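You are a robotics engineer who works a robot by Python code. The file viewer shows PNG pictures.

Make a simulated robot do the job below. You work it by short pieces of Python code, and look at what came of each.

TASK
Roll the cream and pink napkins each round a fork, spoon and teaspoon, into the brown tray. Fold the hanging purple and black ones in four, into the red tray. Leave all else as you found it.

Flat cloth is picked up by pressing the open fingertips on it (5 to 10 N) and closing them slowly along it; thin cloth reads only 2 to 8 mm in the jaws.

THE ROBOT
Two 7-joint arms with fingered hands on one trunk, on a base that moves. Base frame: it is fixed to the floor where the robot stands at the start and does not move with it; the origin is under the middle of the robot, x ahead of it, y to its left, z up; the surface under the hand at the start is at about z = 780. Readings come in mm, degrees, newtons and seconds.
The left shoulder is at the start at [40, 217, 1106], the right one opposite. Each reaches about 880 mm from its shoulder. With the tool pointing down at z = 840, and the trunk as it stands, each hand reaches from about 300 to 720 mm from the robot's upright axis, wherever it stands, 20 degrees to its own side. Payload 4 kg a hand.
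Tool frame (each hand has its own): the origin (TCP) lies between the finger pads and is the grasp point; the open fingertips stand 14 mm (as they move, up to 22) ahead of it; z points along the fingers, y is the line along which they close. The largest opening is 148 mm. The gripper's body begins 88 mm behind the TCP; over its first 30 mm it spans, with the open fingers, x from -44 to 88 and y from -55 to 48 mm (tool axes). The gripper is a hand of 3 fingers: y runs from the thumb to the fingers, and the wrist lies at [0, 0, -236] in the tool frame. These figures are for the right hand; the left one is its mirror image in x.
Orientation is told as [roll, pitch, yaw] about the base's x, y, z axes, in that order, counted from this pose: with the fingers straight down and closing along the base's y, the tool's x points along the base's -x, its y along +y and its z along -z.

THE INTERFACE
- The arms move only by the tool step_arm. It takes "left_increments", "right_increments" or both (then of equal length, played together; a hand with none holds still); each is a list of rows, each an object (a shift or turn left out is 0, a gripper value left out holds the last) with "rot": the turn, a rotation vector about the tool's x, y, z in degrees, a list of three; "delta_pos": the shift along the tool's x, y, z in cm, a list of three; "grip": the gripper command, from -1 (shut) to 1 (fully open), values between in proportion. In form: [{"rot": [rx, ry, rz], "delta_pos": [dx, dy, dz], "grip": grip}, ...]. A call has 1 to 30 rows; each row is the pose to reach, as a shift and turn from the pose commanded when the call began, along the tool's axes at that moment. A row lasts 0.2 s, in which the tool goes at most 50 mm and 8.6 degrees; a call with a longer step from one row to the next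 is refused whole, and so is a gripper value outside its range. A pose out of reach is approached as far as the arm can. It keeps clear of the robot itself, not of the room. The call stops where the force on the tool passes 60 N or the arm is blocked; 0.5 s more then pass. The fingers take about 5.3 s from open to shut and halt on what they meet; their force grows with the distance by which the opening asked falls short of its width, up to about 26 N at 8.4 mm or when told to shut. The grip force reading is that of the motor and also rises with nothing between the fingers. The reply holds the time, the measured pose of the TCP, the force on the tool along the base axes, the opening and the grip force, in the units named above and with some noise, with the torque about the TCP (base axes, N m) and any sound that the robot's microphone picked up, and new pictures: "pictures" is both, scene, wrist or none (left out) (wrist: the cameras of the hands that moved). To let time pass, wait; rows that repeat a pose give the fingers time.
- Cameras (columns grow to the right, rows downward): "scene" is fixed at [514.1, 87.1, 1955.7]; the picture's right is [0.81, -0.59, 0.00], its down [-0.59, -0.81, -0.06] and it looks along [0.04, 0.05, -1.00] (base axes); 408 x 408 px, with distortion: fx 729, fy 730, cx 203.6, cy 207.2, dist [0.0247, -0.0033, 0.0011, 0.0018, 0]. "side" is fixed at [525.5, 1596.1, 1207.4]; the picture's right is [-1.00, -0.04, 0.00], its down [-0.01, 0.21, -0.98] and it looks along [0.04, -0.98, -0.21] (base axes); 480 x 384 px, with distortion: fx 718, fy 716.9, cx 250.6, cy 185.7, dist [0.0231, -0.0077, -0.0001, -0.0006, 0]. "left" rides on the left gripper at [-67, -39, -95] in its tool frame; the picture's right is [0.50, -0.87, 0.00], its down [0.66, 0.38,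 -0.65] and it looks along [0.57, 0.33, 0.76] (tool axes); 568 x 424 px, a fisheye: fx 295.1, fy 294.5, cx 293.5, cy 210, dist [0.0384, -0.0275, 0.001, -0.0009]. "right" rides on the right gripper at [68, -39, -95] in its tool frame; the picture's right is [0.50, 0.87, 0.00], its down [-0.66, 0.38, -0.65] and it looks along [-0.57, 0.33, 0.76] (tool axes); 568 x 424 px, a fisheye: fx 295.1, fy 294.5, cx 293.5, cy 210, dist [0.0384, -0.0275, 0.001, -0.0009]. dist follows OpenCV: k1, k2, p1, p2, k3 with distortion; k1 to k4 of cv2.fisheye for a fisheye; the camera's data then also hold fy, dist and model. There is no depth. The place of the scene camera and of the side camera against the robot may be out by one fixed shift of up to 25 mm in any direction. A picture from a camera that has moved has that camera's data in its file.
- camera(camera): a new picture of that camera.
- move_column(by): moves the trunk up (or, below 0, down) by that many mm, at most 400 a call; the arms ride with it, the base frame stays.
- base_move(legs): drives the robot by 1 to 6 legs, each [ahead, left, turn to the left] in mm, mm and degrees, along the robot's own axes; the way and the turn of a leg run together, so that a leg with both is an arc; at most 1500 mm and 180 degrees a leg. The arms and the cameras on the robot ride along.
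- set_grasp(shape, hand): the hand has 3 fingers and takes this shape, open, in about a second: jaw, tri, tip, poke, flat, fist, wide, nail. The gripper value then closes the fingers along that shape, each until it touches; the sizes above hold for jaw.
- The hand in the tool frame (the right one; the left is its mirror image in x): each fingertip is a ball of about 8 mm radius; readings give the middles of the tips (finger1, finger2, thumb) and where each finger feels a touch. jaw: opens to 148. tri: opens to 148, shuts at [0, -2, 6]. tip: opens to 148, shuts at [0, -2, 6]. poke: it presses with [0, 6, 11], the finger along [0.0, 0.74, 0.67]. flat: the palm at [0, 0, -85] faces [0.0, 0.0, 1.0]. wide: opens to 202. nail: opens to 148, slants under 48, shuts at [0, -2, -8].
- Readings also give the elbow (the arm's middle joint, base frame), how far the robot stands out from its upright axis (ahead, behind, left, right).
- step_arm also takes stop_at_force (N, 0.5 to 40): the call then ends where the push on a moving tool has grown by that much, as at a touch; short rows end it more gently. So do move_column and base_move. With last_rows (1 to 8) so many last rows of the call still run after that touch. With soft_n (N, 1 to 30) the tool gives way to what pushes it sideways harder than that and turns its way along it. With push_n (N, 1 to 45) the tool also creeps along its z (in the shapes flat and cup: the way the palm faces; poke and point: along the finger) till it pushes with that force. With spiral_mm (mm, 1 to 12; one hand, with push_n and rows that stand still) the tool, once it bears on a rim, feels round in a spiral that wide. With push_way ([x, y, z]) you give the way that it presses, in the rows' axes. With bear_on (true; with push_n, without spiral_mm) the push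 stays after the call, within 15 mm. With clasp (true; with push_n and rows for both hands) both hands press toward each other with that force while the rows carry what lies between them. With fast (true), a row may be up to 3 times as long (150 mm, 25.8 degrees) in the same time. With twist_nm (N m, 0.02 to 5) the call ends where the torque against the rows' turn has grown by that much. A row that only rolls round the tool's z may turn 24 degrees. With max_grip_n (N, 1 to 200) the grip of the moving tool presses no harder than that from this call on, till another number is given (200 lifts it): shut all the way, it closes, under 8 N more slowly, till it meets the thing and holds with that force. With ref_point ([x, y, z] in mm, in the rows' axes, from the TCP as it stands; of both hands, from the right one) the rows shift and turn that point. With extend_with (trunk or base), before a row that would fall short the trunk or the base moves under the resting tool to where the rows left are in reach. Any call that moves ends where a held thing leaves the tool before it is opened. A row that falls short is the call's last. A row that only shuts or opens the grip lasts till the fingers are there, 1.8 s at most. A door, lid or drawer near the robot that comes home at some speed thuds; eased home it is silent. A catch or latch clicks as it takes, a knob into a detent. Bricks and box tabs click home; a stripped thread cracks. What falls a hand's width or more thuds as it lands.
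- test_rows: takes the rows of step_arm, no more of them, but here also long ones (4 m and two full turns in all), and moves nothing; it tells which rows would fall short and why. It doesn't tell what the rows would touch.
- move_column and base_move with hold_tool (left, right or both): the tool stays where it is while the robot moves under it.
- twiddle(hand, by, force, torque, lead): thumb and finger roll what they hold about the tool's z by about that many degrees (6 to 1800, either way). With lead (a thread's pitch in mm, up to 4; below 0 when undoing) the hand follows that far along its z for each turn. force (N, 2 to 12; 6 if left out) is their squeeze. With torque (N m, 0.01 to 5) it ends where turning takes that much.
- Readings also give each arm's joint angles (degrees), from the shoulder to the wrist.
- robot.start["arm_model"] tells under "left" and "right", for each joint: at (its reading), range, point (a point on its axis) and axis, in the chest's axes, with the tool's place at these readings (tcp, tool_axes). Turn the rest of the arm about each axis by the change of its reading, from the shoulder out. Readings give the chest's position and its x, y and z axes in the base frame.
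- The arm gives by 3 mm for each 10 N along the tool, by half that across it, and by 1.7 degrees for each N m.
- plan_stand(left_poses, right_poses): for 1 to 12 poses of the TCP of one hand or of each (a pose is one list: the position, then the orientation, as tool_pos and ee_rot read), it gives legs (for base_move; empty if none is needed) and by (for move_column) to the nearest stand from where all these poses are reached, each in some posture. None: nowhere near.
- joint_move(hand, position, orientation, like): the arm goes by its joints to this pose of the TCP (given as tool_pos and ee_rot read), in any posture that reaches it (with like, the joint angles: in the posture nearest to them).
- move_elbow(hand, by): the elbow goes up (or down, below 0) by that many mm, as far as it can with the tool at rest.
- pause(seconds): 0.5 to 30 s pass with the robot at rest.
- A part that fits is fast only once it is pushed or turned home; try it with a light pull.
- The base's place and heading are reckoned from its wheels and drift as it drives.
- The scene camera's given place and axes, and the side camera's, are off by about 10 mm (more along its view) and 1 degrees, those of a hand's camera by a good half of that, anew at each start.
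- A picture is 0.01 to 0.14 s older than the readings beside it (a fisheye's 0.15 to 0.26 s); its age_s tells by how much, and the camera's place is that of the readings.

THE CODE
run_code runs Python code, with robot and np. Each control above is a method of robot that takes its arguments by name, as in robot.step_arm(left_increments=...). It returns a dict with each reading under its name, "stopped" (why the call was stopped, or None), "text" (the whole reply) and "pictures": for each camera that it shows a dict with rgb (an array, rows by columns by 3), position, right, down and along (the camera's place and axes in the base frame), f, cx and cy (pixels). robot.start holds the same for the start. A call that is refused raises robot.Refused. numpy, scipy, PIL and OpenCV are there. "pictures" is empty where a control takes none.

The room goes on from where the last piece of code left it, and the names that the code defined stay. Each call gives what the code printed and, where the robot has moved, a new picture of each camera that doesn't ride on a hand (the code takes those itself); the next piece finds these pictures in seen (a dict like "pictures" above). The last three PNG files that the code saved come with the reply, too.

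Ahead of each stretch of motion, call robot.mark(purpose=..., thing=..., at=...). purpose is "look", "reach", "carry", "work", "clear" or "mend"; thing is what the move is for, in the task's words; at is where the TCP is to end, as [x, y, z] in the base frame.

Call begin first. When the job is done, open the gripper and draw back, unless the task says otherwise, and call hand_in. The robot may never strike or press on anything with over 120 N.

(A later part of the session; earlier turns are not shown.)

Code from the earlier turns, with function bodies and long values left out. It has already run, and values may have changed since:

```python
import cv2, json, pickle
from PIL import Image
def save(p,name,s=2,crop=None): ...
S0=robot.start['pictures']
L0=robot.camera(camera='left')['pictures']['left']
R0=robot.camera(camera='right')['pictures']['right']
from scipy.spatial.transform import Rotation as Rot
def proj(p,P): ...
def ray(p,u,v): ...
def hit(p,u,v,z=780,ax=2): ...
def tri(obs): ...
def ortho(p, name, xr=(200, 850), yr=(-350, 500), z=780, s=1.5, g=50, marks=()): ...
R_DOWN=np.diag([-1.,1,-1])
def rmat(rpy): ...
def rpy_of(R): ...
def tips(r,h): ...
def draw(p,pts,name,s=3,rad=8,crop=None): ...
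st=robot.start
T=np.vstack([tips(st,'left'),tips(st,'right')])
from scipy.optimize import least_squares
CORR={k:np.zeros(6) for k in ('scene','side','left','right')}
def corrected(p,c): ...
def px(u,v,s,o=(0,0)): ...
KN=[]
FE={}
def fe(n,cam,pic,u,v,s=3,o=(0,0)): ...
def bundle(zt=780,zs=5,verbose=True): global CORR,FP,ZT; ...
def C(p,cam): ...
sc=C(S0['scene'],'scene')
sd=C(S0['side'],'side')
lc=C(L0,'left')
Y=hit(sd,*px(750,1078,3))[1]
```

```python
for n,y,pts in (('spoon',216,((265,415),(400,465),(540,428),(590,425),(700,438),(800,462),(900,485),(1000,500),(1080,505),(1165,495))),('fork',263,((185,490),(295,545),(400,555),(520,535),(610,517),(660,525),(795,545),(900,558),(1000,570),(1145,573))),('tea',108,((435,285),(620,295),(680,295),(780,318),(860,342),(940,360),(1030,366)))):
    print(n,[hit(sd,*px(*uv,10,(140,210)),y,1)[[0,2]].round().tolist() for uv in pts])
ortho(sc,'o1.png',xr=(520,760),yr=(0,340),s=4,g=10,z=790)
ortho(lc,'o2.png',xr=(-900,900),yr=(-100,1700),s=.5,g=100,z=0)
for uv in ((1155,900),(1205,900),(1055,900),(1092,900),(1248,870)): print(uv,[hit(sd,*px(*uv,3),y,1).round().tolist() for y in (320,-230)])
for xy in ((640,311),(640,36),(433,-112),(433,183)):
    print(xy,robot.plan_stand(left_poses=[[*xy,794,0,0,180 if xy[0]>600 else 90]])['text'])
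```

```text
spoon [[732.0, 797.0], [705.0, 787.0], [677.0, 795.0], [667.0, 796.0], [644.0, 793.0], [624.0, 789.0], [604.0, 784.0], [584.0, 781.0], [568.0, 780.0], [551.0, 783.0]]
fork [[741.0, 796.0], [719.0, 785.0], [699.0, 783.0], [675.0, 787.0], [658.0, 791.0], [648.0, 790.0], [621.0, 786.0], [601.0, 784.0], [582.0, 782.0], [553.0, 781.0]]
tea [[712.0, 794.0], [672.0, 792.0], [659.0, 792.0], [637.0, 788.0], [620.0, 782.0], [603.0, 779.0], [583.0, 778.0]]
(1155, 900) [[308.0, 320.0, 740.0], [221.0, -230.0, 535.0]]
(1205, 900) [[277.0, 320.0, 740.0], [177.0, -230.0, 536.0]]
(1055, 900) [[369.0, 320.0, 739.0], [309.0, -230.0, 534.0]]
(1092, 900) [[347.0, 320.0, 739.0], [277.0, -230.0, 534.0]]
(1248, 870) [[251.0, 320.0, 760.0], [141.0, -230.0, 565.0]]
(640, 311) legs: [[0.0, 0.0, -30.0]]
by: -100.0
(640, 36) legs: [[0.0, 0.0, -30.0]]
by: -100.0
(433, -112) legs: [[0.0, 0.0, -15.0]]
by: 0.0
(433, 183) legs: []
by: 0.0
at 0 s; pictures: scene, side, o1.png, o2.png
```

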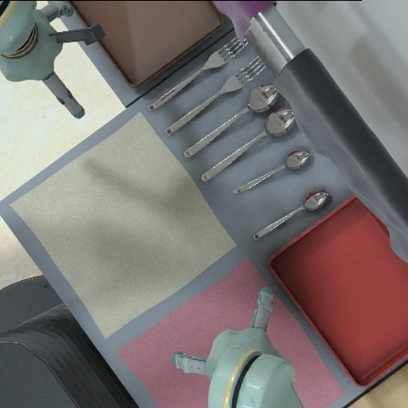

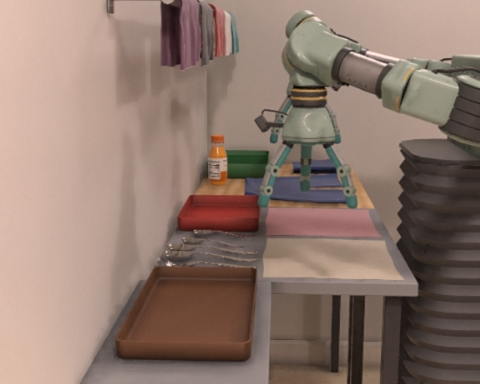

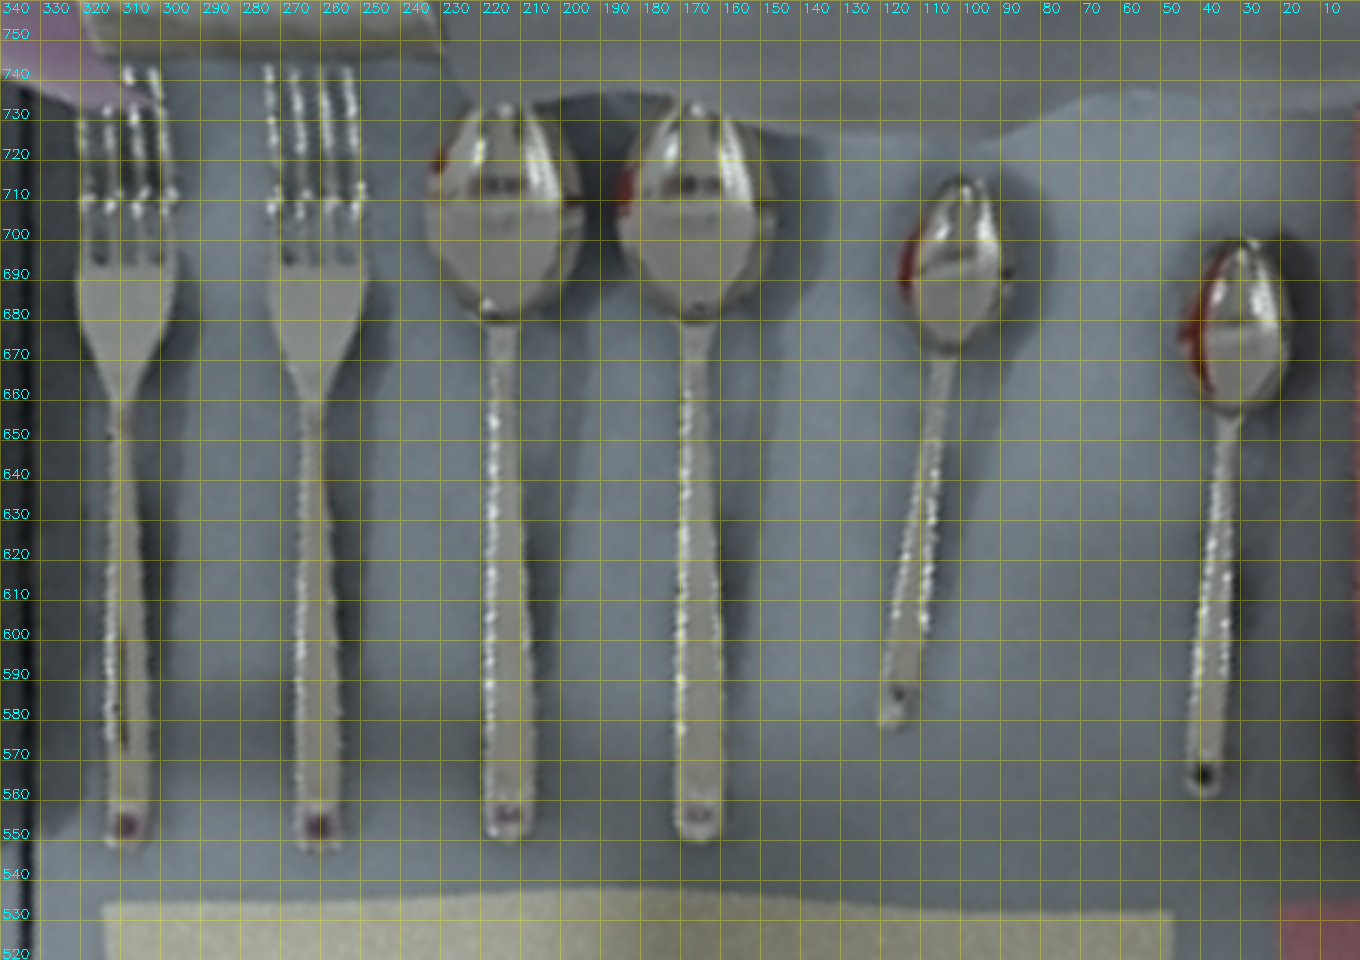

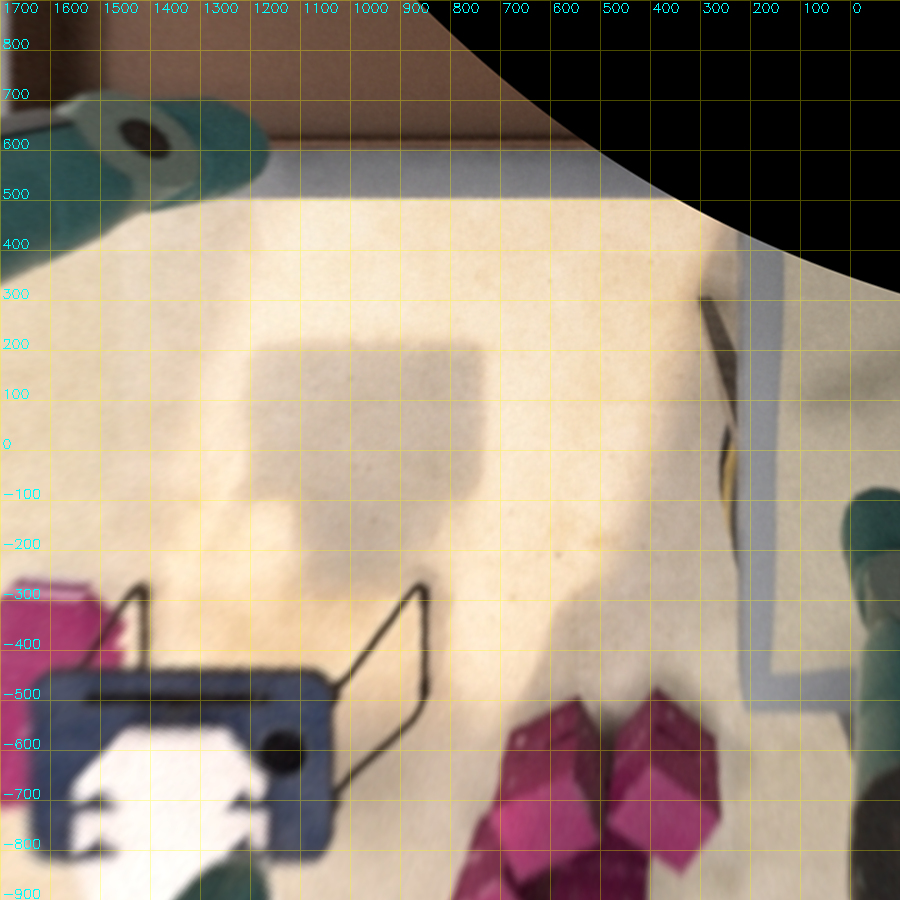

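```python
from scipy.spatial.transform import Slerp
LAST=robot.start
CMD={h:(np.array(LAST[h+'_tool_pos'],float),rmat(LAST[h+'_ee_rot'])) for h in('left','right')}
WID={'left':148.,'right':148.}
def meas(h,r=None):
    r=r or LAST; return np.array(r[h+'_tool_pos'],float),rmat(r[h+'_ee_rot'])
def asR(o):
    o=np.array(o,float); return o if o.shape==(3,3) else rmat(o)
def ori(yaw=0,tx=0,ty=0):
    # yaw about vertical, then lean: tx>0 fingers point toward +x, ty>0 fingers point toward +y
    return Rot.from_rotvec(np.radians([ty,-tx,0])).as_matrix()@rmat([0,0,yaw])
def dense(h,wps,start=None,blend=25):
    p,R=start or CMD[h]; P=[p];Rs=[R]
    for w in wps:
        P.append(np.array(w[0],float));Rs.append(asR(w[1]) if len(w)>1 and w[1] is not None else Rs[-1])
    L=[max(np.linalg.norm(P[i+1]-P[i]),np.degrees(Rot.from_matrix(Rs[i].T@Rs[i+1]).magnitude())*4.5,1e-3) for i in range(len(P)-1)]
    s=np.concatenate([[0],np.cumsum(L)]);return s,np.array(P),Rot.from_matrix(np.array(Rs))
def sample(s,P,Rs,u,blend):
    sl=Slerp(s,Rs);out=[]
    for x in u:
        b=min(blend,x,s[-1]-x);xs=np.clip(x+np.linspace(-b,b,9),0,s[-1])
        out.append((np.array([np.interp(xs,s,P[:,k]).mean() for k in range(3)]),sl(xs).mean().as_matrix()))
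    return out
def ease(n,a=True,b=True,k=3):
    v=np.ones(n)
    for i in range(min(k,n)):
        if a: v[i]=min(v[i],(i+1)/(k+1))
        if b: v[n-1-i]=min(v[n-1-i],(i+1)/(k+1))
    return np.cumsum(v)/v.sum(),v.sum()
def plan(paths,v=32,n=None,blend=25,starts=None):
    D={h:dense(h,w,(starts or {}).get(h)) for h,w in paths.items()}
    Lm=max(d[0][-1] for d in D.values())
    if n is None:
        n=1
        while Lm/ease(n)[1]>v: n+=1
    u=ease(n)[0]
    if len(D)==2 and len(D['left'][0])==len(D['right'][0]):
        s=np.concatenate([[0],np.cumsum(np.maximum(np.diff(D['left'][0]),np.diff(D['right'][0])))])
        while s[-1]/ease(n)[1]>max(v,38): n+=1
        u=ease(n)[0]
        D={h:(s,d[1],d[2]) for h,d in D.items()}
    return {h:sample(*d,np.minimum(u*d[0][-1],d[0][-1]),blend) for h,d in D.items()}
def g_of(w): return float(np.clip(-1+2*w/148.,-1,1))
def rows(h,poses,w=None,base=None):
    p0,R0_=base or CMD[h];out=[]
    for i,(p,R) in enumerate(poses):
        r={'delta_pos':(R0_.T@(p-p0)/10).round(4).tolist(),'rot':np.degrees(Rot.from_matrix(R0_.T@R).as_rotvec()).round(3).tolist()}
        wi=w[i] if isinstance(w,(list,tuple,np.ndarray)) else w
        if wi is not None: r['grip']=g_of(wi)
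        out.append(r)
    return out
def brief(r,hs=('left','right')):
    print('t',r['clock'],'stopped:',r['stopped'])
    for h in hs: print(' ',h,r[h+'_tool_pos'],r[h+'_ee_rot'],'F',r[h+'_ft_force'],'w',r[h+'_width'],'gf',r[h+'_grip_force'])
    known=('clock','left_','right_','trunk travel','robot x','stands out','chest ')
    for l in r['text'].split('\n'):
        if l.strip() and (not l.startswith(known) or 'touch' in l): print('  |',l)
PIC={}
def play(pl,w=None,quiet=False,**kw):
    global LAST
    n=len(next(iter(pl.values())));w=w or {}
    for a in range(0,n,30):
        args={h+'_increments':rows(h,ps[a:a+30],(w[h][a:a+30] if isinstance(w.get(h),(list,np.ndarray)) else w.get(h))) for h,ps in pl.items()}
        r=robot.step_arm(**args,**kw);LAST=r
        for h,ps in pl.items():
            pe=ps[min(a+30,n)-1];m=meas(h)
            if r['stopped'] or 'push_n' in kw or np.linalg.norm(m[0]-pe[0])>6:
                CMD[h]=m
                if not r['stopped'] and 'push_n' not in kw: print('SHORT',h,(m[0]-pe[0]).round(1))
            else: CMD[h]=pe
        for k,p in r['pictures'].items(): PIC[k]=p
        if r['stopped']: break
    if not quiet: brief(r,list(pl))
    return r
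def go(left=None,right=None,w=None,v=32,n=None,blend=25,**kw):
    return play(plan({h:p for h,p in(('left',left),('right',right)) if p is not None},v,n,blend),w,**kw)
def test(left=None,right=None,**kw):
    a={h+'_increments':rows(h,[(np.array(x[0],float),asR(x[1])) for x in p]) for h,p in(('left',left),('right',right)) if p is not None}
    t=robot.test_rows(**a)['text'];print(t);return t
def cam(c):
    p=robot.camera(camera=c)['pictures'][c];PIC[c]=p;return C(p,c)
for yaw in (0,180):
  print('yaw',yaw)
  for xy in ((640,309),(650,214),(650,105),(637,34)):
    test(left=[([540,300,900],ori(yaw/2)),([*xy,850],ori(yaw)),([*xy,794],ori(yaw)),([433,183,830],ori(90))])
for xy in ((640,262),(650,166),(637,34)):
    test(right=[([*xy,850],ori(0)),([*xy,794],ori(0)),([433,-112,830],ori(90))])
```

```text
yaw 0
every row is in reach
left fingertips at the last pose, as now bent (base frame): [[391.0, 253.0, 825.0], [391.0, 111.0, 825.0], [514.0, 182.0, 825.0]]
every row is in reach
left fingertips at the last pose, as now bent (base frame): [[391.0, 253.0, 825.0], [391.0, 111.0, 825.0], [514.0, 182.0, 825.0]]
every row is in reach
left fingertips at the last pose, as now bent (base frame): [[391.0, 253.0, 825.0], [391.0, 111.0, 825.0], [514.0, 182.0, 825.0]]
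every row is in reach
left fingertips at the last pose, as now bent (base frame): [[391.0, 253.0, 825.0], [391.0, 111.0, 825.0], [514.0, 182.0, 825.0]]
yaw 180
every row is in reach
left fingertips at the last pose, as now bent (base frame): [[391.0, 253.0, 825.0], [391.0, 111.0, 825.0], [514.0, 182.0, 825.0]]
every row is in reach
left fingertips at the last pose, as now bent (base frame): [[391.0, 253.0, 825.0], [391.0, 111.0, 825.0], [514.0, 182.0, 825.0]]
every row is in reach
left fingertips at the last pose, as now bent (base frame): [[391.0, 253.0, 825.0], [391.0, 111.0, 825.0], [514.0, 182.0, 825.0]]
every row is in reach
left fingertips at the last pose, as now bent (base frame): [[391.0, 253.0, 825.0], [391.0, 111.0, 825.0], [514.0, 182.0, 825.0]]
right hand would fall short: row 1, 2, 3 (row 1: joint 2 at its end (1 is at the shoulder); short by 146.0 mm and 0.0 degrees; another posture of the arm reaches the last pose; with extend_with the robot looks for a place from which the rows are in reach)
right fingertips at the last pose, as now bent (base frame): [[391.0, -184.0, 825.0], [391.0, -42.0, 825.0], [514.0, -113.0, 825.0]]
right hand would fall short: row 1, 2, 3 (row 1: joint 2 at its end (1 is at the shoulder); short by 84.0 mm and 0.0 degrees; another posture of the arm reaches the last pose; with extend_with the robot looks for a place from which the rows are in reach)
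right fingertips at the last pose, as now bent (base frame): [[391.0, -184.0, 825.0], [391.0, -42.0, 825.0], [514.0, -113.0, 825.0]]
right hand would fall short: row 2 (row 2: the arm is stretched; short by 19.0 mm and 0.0 degrees; another posture of the arm reaches the last pose; with extend_with the robot looks for a place from which the rows are in reach)
right fingertips at the last pose, as now bent (base frame): [[391.0, -184.0, 825.0], [391.0, -42.0, 825.0], [514.0, -113.0, 825.0]]
at 0 s; pictures: scene, side
```

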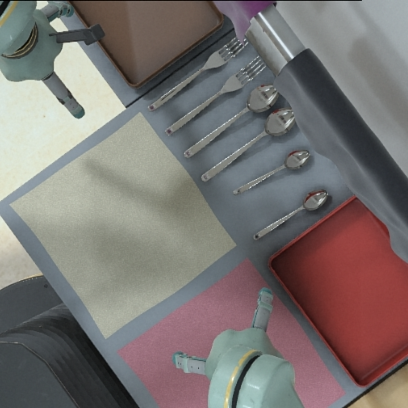

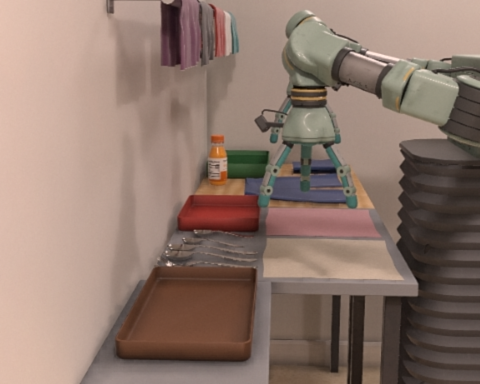

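```python
robot.mark(purpose='reach',thing='fork',at=[640,306,795])
r=go(left=[([530,350,870],ori(100)),([625,310,848],ori(170)),([640,306,822],ori(180))],w={'left':26},v=34)
print(r['text'])
lc=cam('left');save(lc,'l.png',2)
ortho(lc,'o1.png',xr=(560,740),yr=(230,370),s=5,g=10,z=789,marks=tips(r,'left'))
sd=cam('side');draw(sd,tips(r,'left'),'c.png',s=6,crop=(120,120,300,300))
```

```text
t 6.8 stopped: None
  left [638.7, 305.2, 823.4] [0.0, -0.2, -179.9] F [-0.7, -0.2, 0.0] w 26.0 gf 0.1
  | left joints allow a turn about the tool's z of: [250.0, -110.0]
clock: 6.8
left_tool_pos: [638.7, 305.2, 823.4]
left_ee_rot: [0.0, -0.2, -179.9]
left_ft_force: [-0.7, -0.2, 0.0]
left_wrist_torque: [0.05, -0.11, -0.02]
left_width: 26.0
left_grip_force: 0.1
left_shape: jaw
left_fingertips: [[-18.2, 11.2, 6.9], [18.6, 11.7, 6.7], [-0.1, -20.7, 6.5]]
left_joint angles: [79.7, 30.7, -74.1, 53.7, -141.2, 114.1, 73.8]
left_elbow: [365.0, 378.0, 1055.0]
right_tool_pos: [448.3, -61.5, 999.9]
right_ee_rot: [0.0, 0.2, -0.1]
right_ft_force: [0.2, 0.2, 0.0]
right_wrist_torque: [-0.05, 0.05, -0.01]
right_width: 147.9
right_grip_force: 0.0
right_shape: jaw
right_fingertips: [[71.4, 41.1, 6.7], [-70.8, 41.6, 6.1], [-0.2, -82.0, 6.3]]
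right_joint angles: [103.0, 22.6, -82.6, 103.3, -118.0, 122.9, 130.2]
right_elbow: [379.0, -330.0, 1187.0]
left joints allow a turn about the tool's z of: [250.0, -110.0]
trunk travel left (down, up): [-276.0, 230.0]
robot x, y, heading: [-1.4, 2.6, 0.2]
stands out: [700.0, 280.0, 450.0, 390.0]
chest position: [5.7, 0.8, 1104.5]
chest axes: [[1.0, 0.0, -0.0052], [0.0, 1.0, -0.0007], [0.0052, 0.0007, 1.0]]
at 7 s; pictures: scene, side, l.png, o1.png, c.png
```

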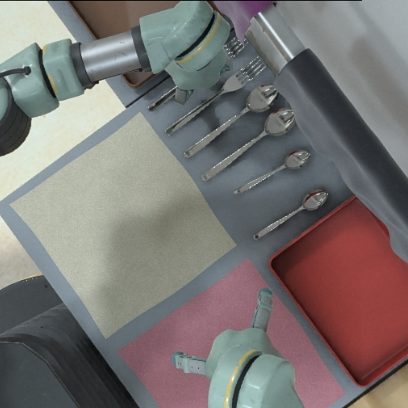

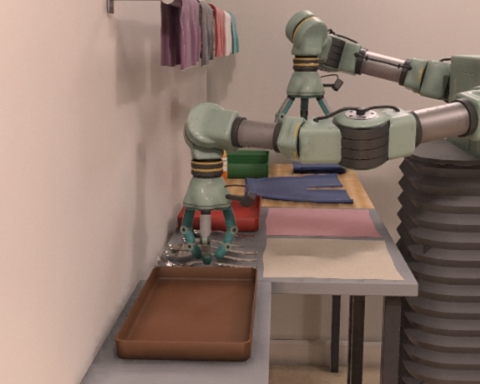

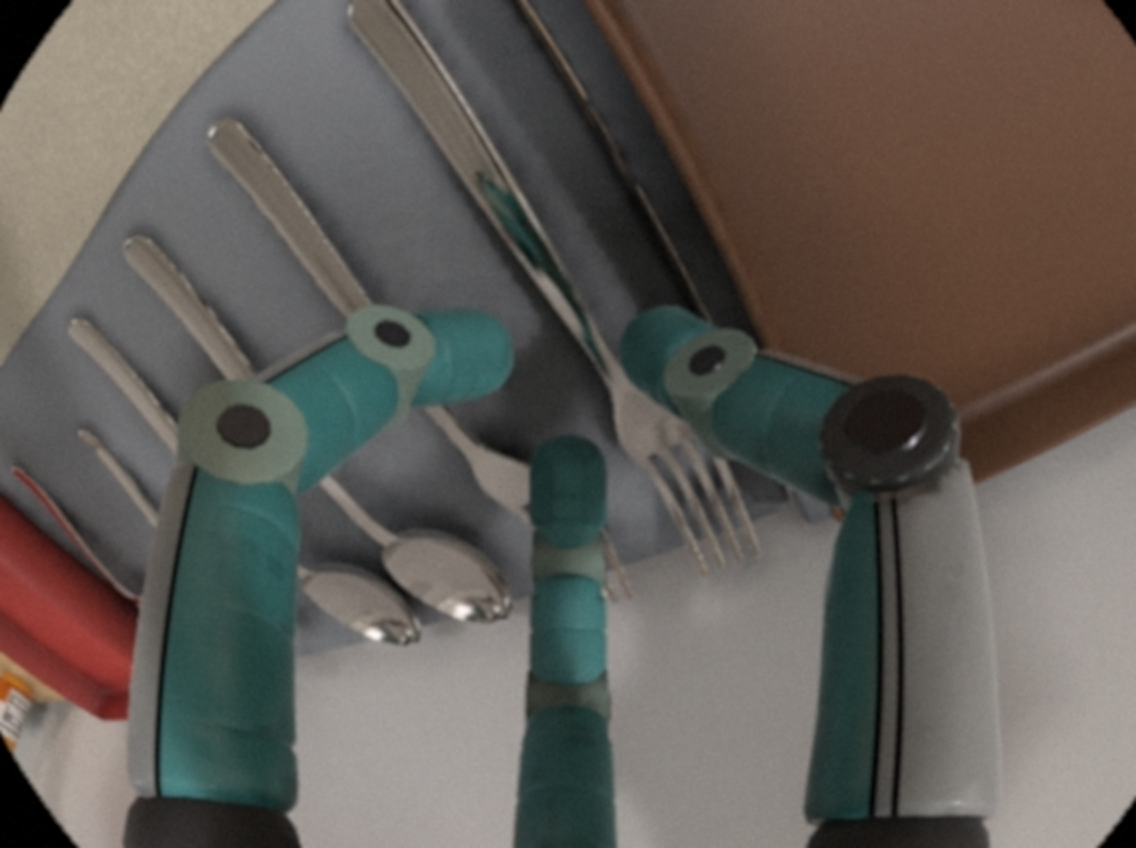

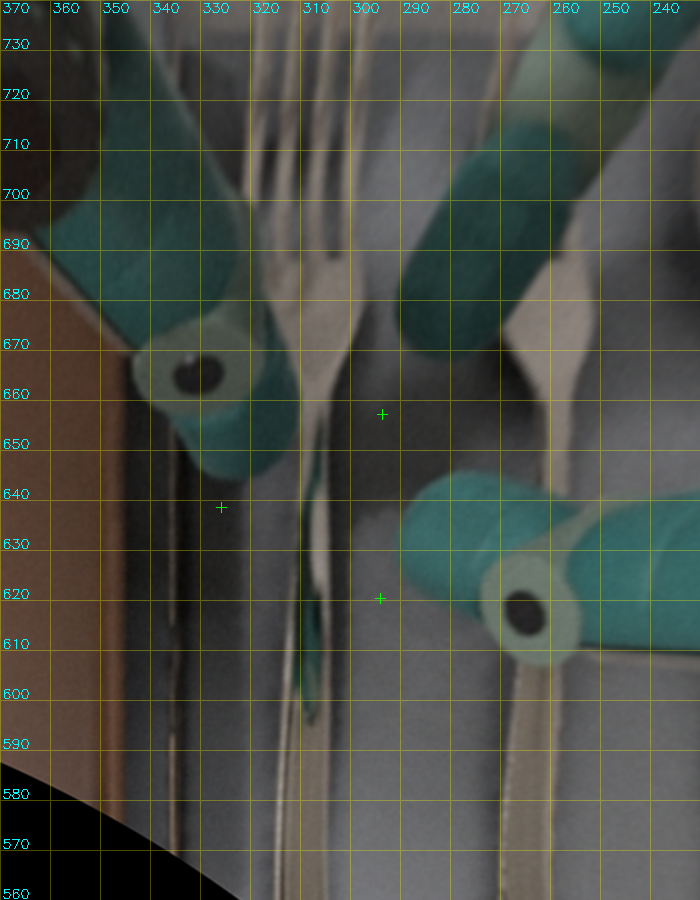

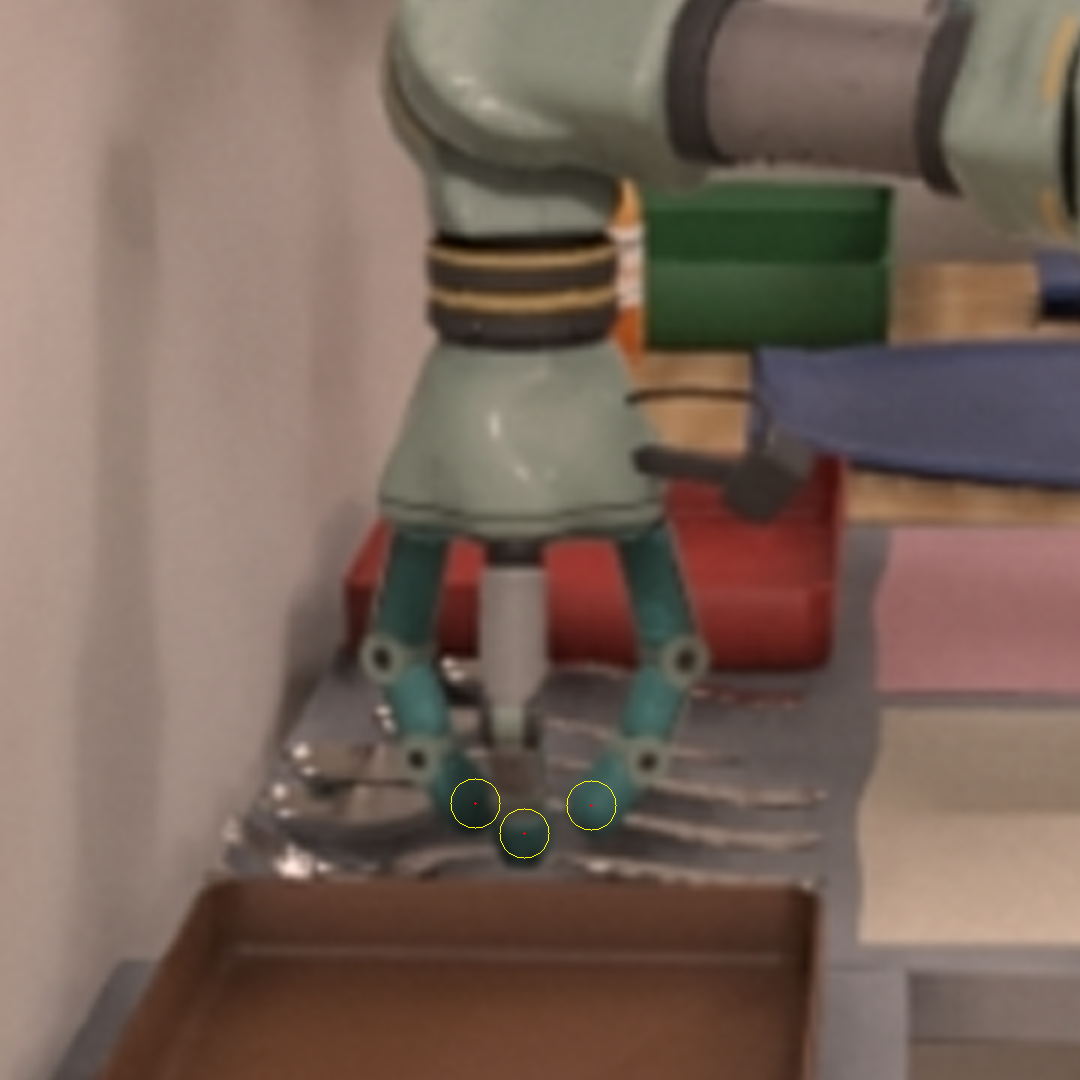

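```python
r=go(left=[([640,302,790],ori(180))],w={'left':23},v=8,stop_at_force=4,pictures='wrist')
print(r['left_fingertips'])
lc=cam('left');save(lc,'l.png',2)
```

```text
t 9.3 stopped: stopped in row 8 (left hand): the force on the tool changed by as much as was asked; the commanded pose now lies on the row's line, as far along as the tool got
  left [639.2, 301.2, 795.1] [-0.1, -0.3, -180.0] F [-0.1, -0.3, 0.9] w 22.4 gf 0.0
  | left joints allow a turn about the tool's z of: [250.0, -100.0]
  | stopped in row 8 (left hand): the force on the tool changed by as much as was asked; the commanded pose now lies on the row's line, as far along as the tool got
[[-17.8, 10.4, 6.2], [16.1, 9.2, 5.9], [0.3, -19.0, 5.9]]
at 9 s; pictures: scene, side, l.png
```

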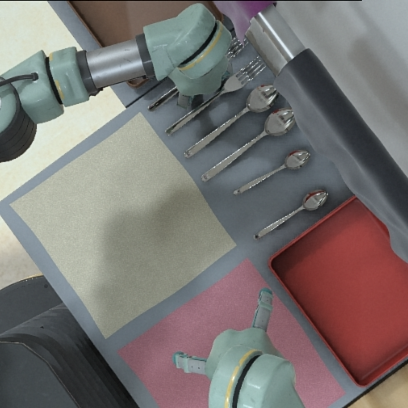

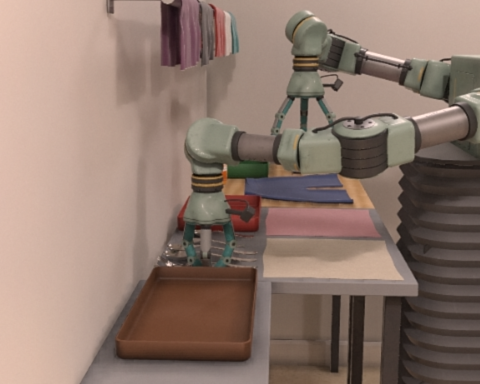

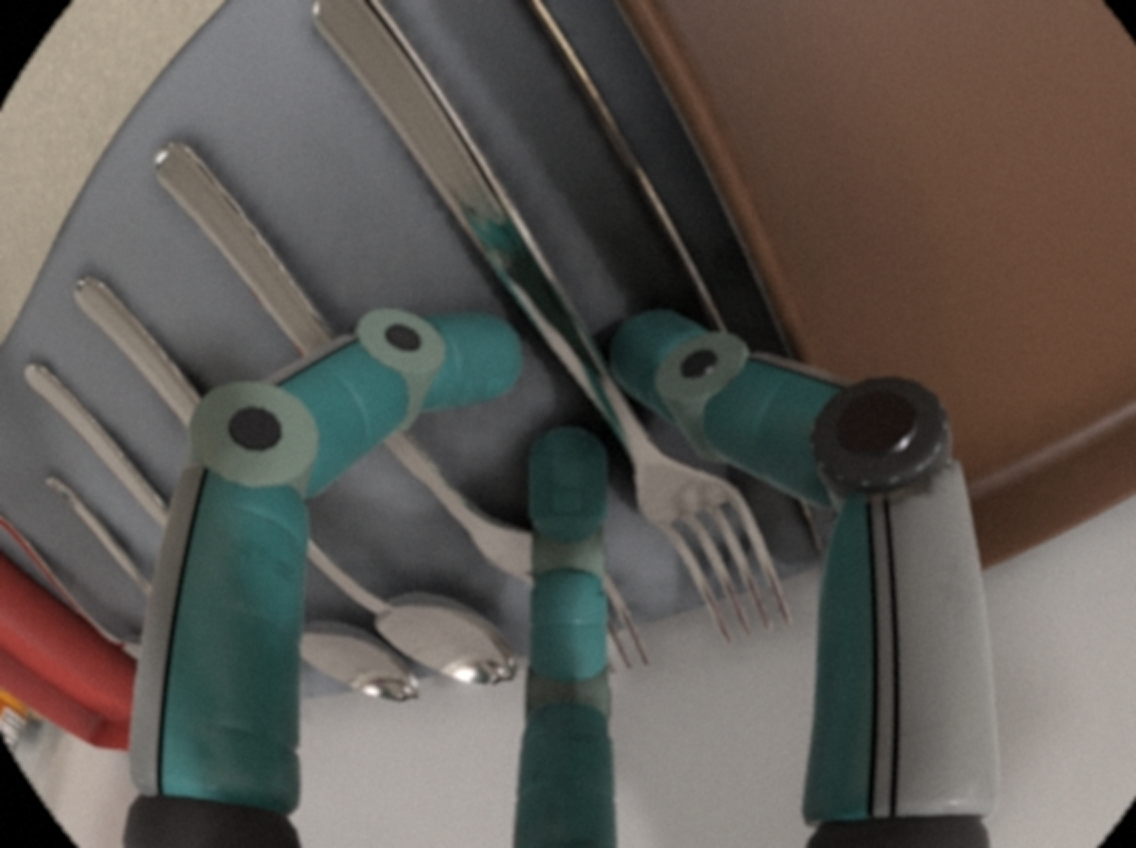

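```python
def hold(hs,n,w=None,**kw):
    return play({h:[CMD[h]]*n for h in hs},w,**kw)
r=go(left=[([639.5,303.5,795.2],ori(180))],w={'left':0},n=5,max_grip_n=10)
print(r['left_fingertips'])
lc=cam('left');save(lc,'l.png',2)
```

```text
t 11.5 stopped: None
  left [639.3, 302.9, 795.2] [0.2, 0.1, -180.0] F [-0.1, -0.6, 2.2] w 5.7 gf 10.5
  | left_touch: [[-3.6, 0.9, 5.7], [4.5, 1.4, 5.0], [-0.2, -8.5, 7.0]]
  | left joints allow a turn about the tool's z of: [250.0, -100.0]
[[-6.7, 5.9, 6.5], [6.3, 5.0, 5.7], [0.5, -13.4, 5.3]]
at 12 s; pictures: scene, side, l.png
```

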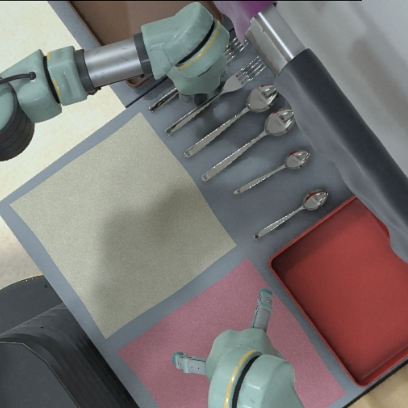

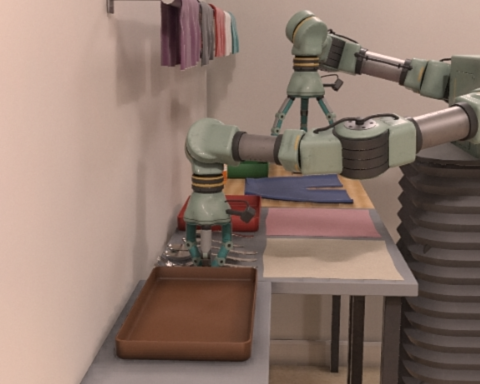

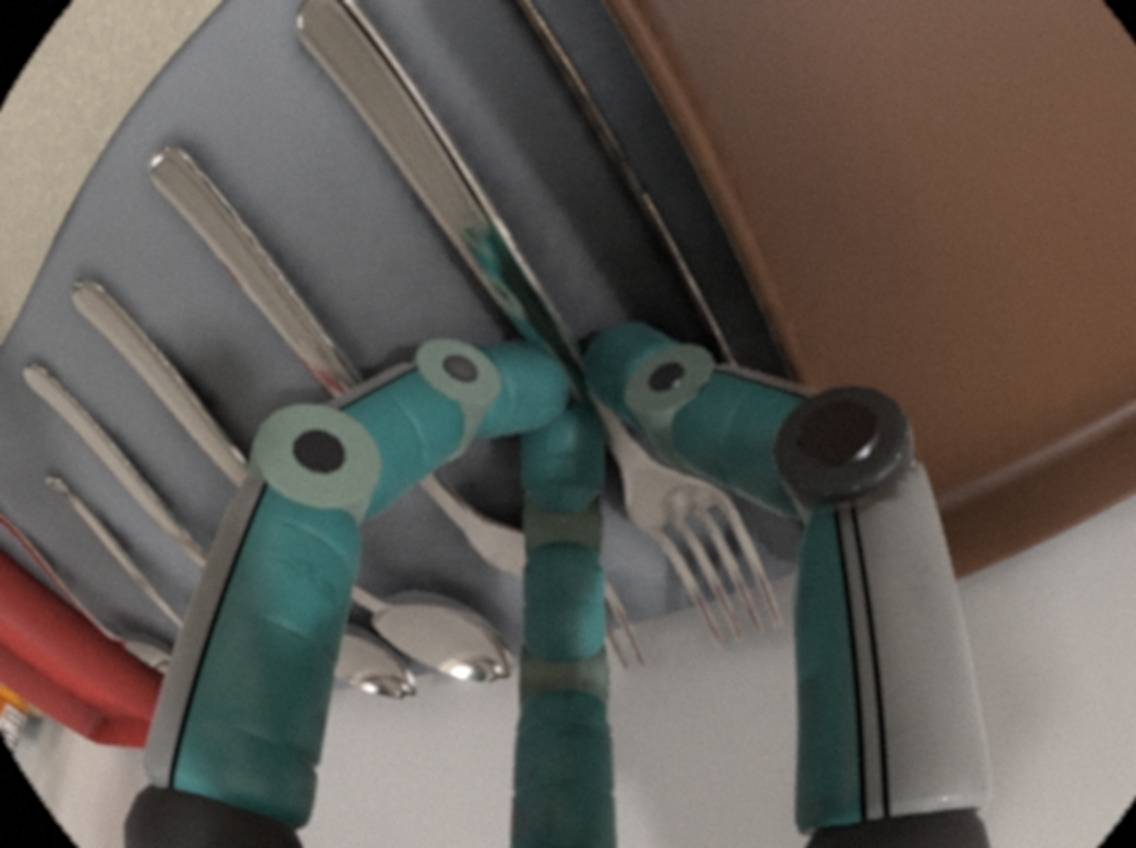

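```python
robot.mark(purpose='carry',thing='fork',at=[430,190,798])
r=go(left=[([636,303,825],ori(180)),([570,275,845],ori(160)),([450,198,835],ori(95)),([430,190,815],ori(90))],v=30)
lc=cam('left');save(lc,'l.png',2)
ortho(lc,'o1.png',xr=(330,560),yr=(30,340),s=3,g=10,z=806,marks=tips(r,'left'))
sd=cam('side');draw(sd,tips(r,'left'),'c.png',s=6,crop=(240,150,420,300))
```

```text
t 15.6 stopped: None
  left [429.1, 189.6, 813.6] [-0.4, 0.3, 90.0] F [0.0, -0.2, 0.0] w 6.5 gf 9.9
  | left_touch: [[-6.4, -0.3, 5.8], [4.8, -0.1, 5.7], [0.1, -10.2, 6.4]]
  | left joints allow a turn about the tool's z of: [230.0, -160.0]
at 16 s; pictures: scene, side, l.png, o1.png, c.png
```

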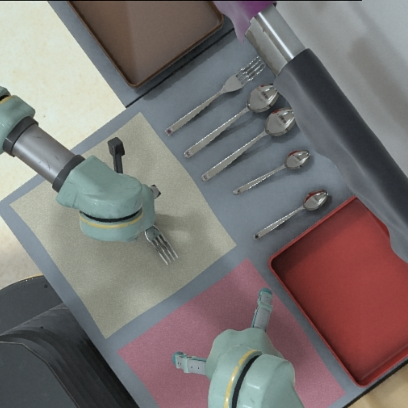

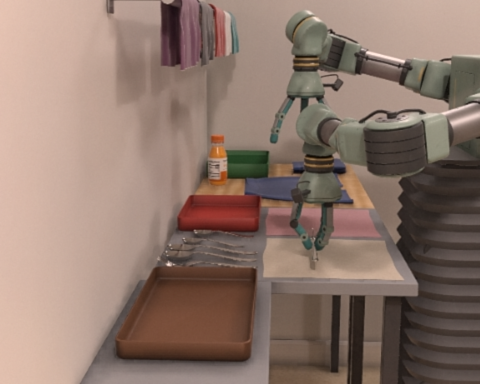

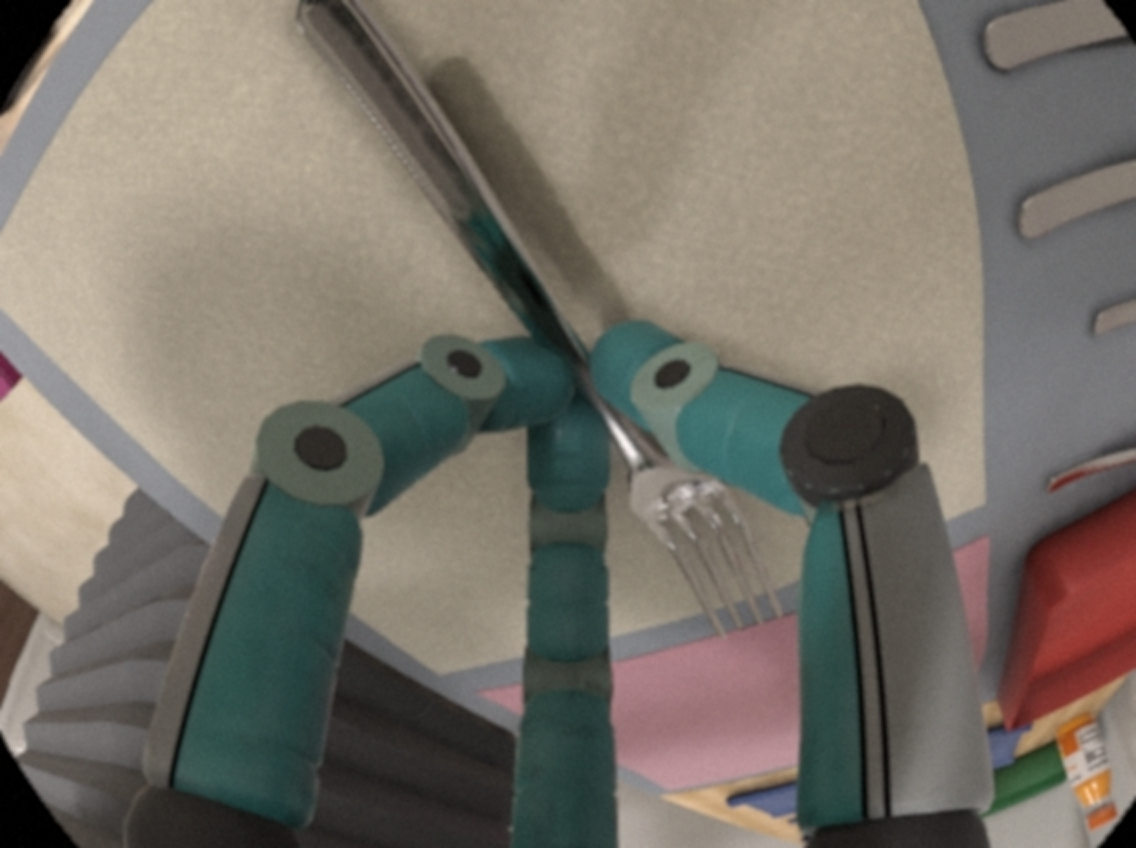

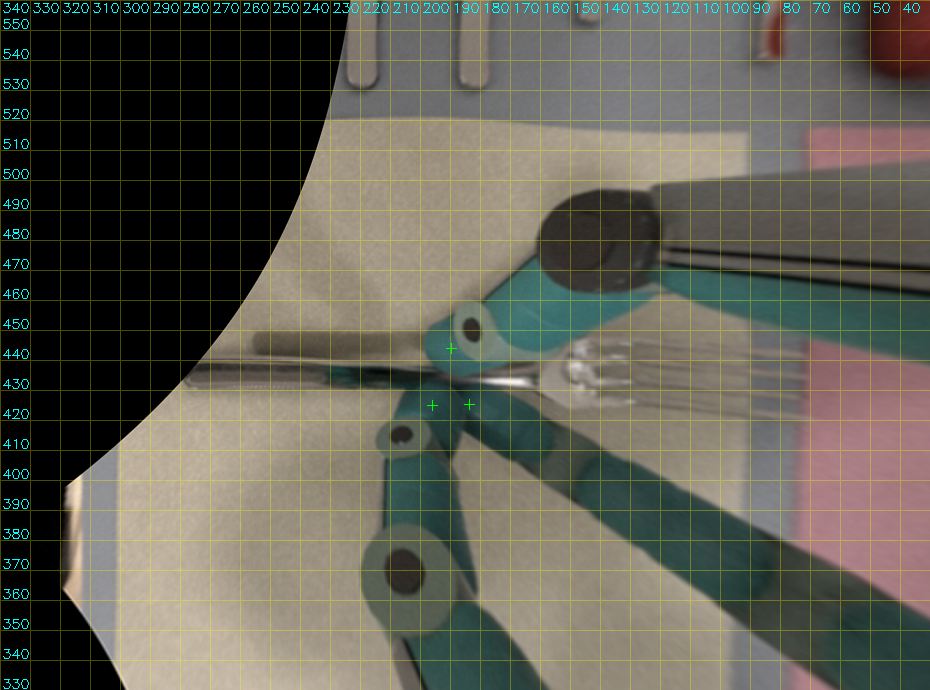

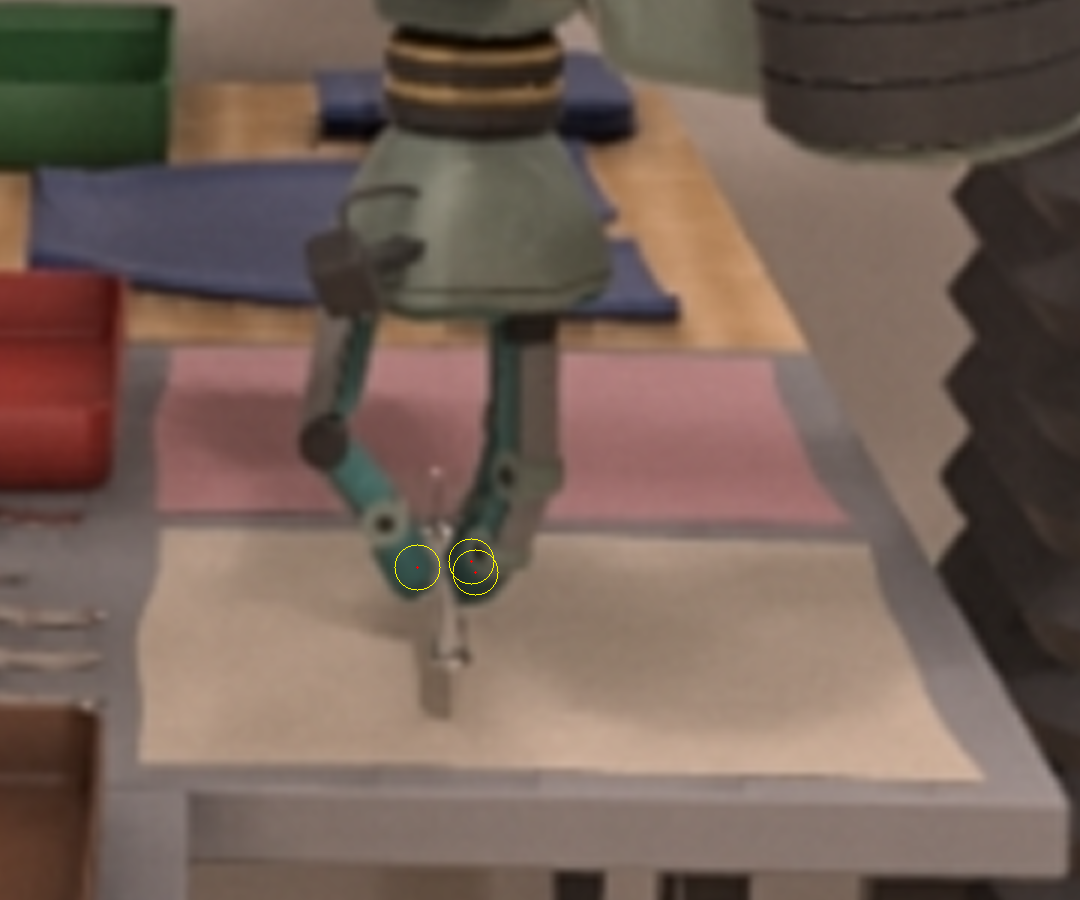

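```python
r=go(left=[([430,190,799],ori(90))],v=8)
robot.mark(purpose='clear',thing='fork',at=[430,190,799])
r=hold(['left'],1,{'left':26})
robot.mark(purpose='reach',thing='spoon',at=[650,208.5,800.5])
r=go(left=[([432,190,835],ori(90)),([560,200,850],ori(150)),([645,208,840],ori(180)),([650,208.5,818],ori(180))],v=33)
lc=cam('left');save(lc,'l.png',2)
ortho(lc,'o1.png',xr=(560,740),yr=(140,280),s=5,g=10,z=795,marks=tips(r,'left'))
sc=cam('scene');ortho(sc,'o2.png',xr=(250,560),yr=(20,340),s=3,g=10,z=788)
```

```text
t 17.2 stopped: None
  left [429.1, 189.9, 797.5] [-0.3, 0.3, 90.0] F [0.0, -0.2, -0.1] w 6.5 gf 10.2
  | left_touch: [[-4.8, -1.3, 6.1], [5.1, -1.2, 4.9], [0.1, -10.0, 5.4]]
  | left joints allow a turn about the tool's z of: [230.0, -150.0]
t 18.4 stopped: None
  left [429.2, 189.7, 797.6] [-0.3, 0.4, 90.0] F [0.0, -0.2, 0.5] w 26.3 gf 0.1
  | left joints allow a turn about the tool's z of: [230.0, -150.0]
t 22.5 stopped: None
  left [649.6, 208.2, 818.0] [0.2, 0.3, -180.0] F [0.0, -0.1, 0.7] w 26.5 gf 0.1
  | left joints allow a turn about the tool's z of: [260.0, -100.0]
at 23 s; pictures: scene, side, l.png, o1.png, o2.png
```

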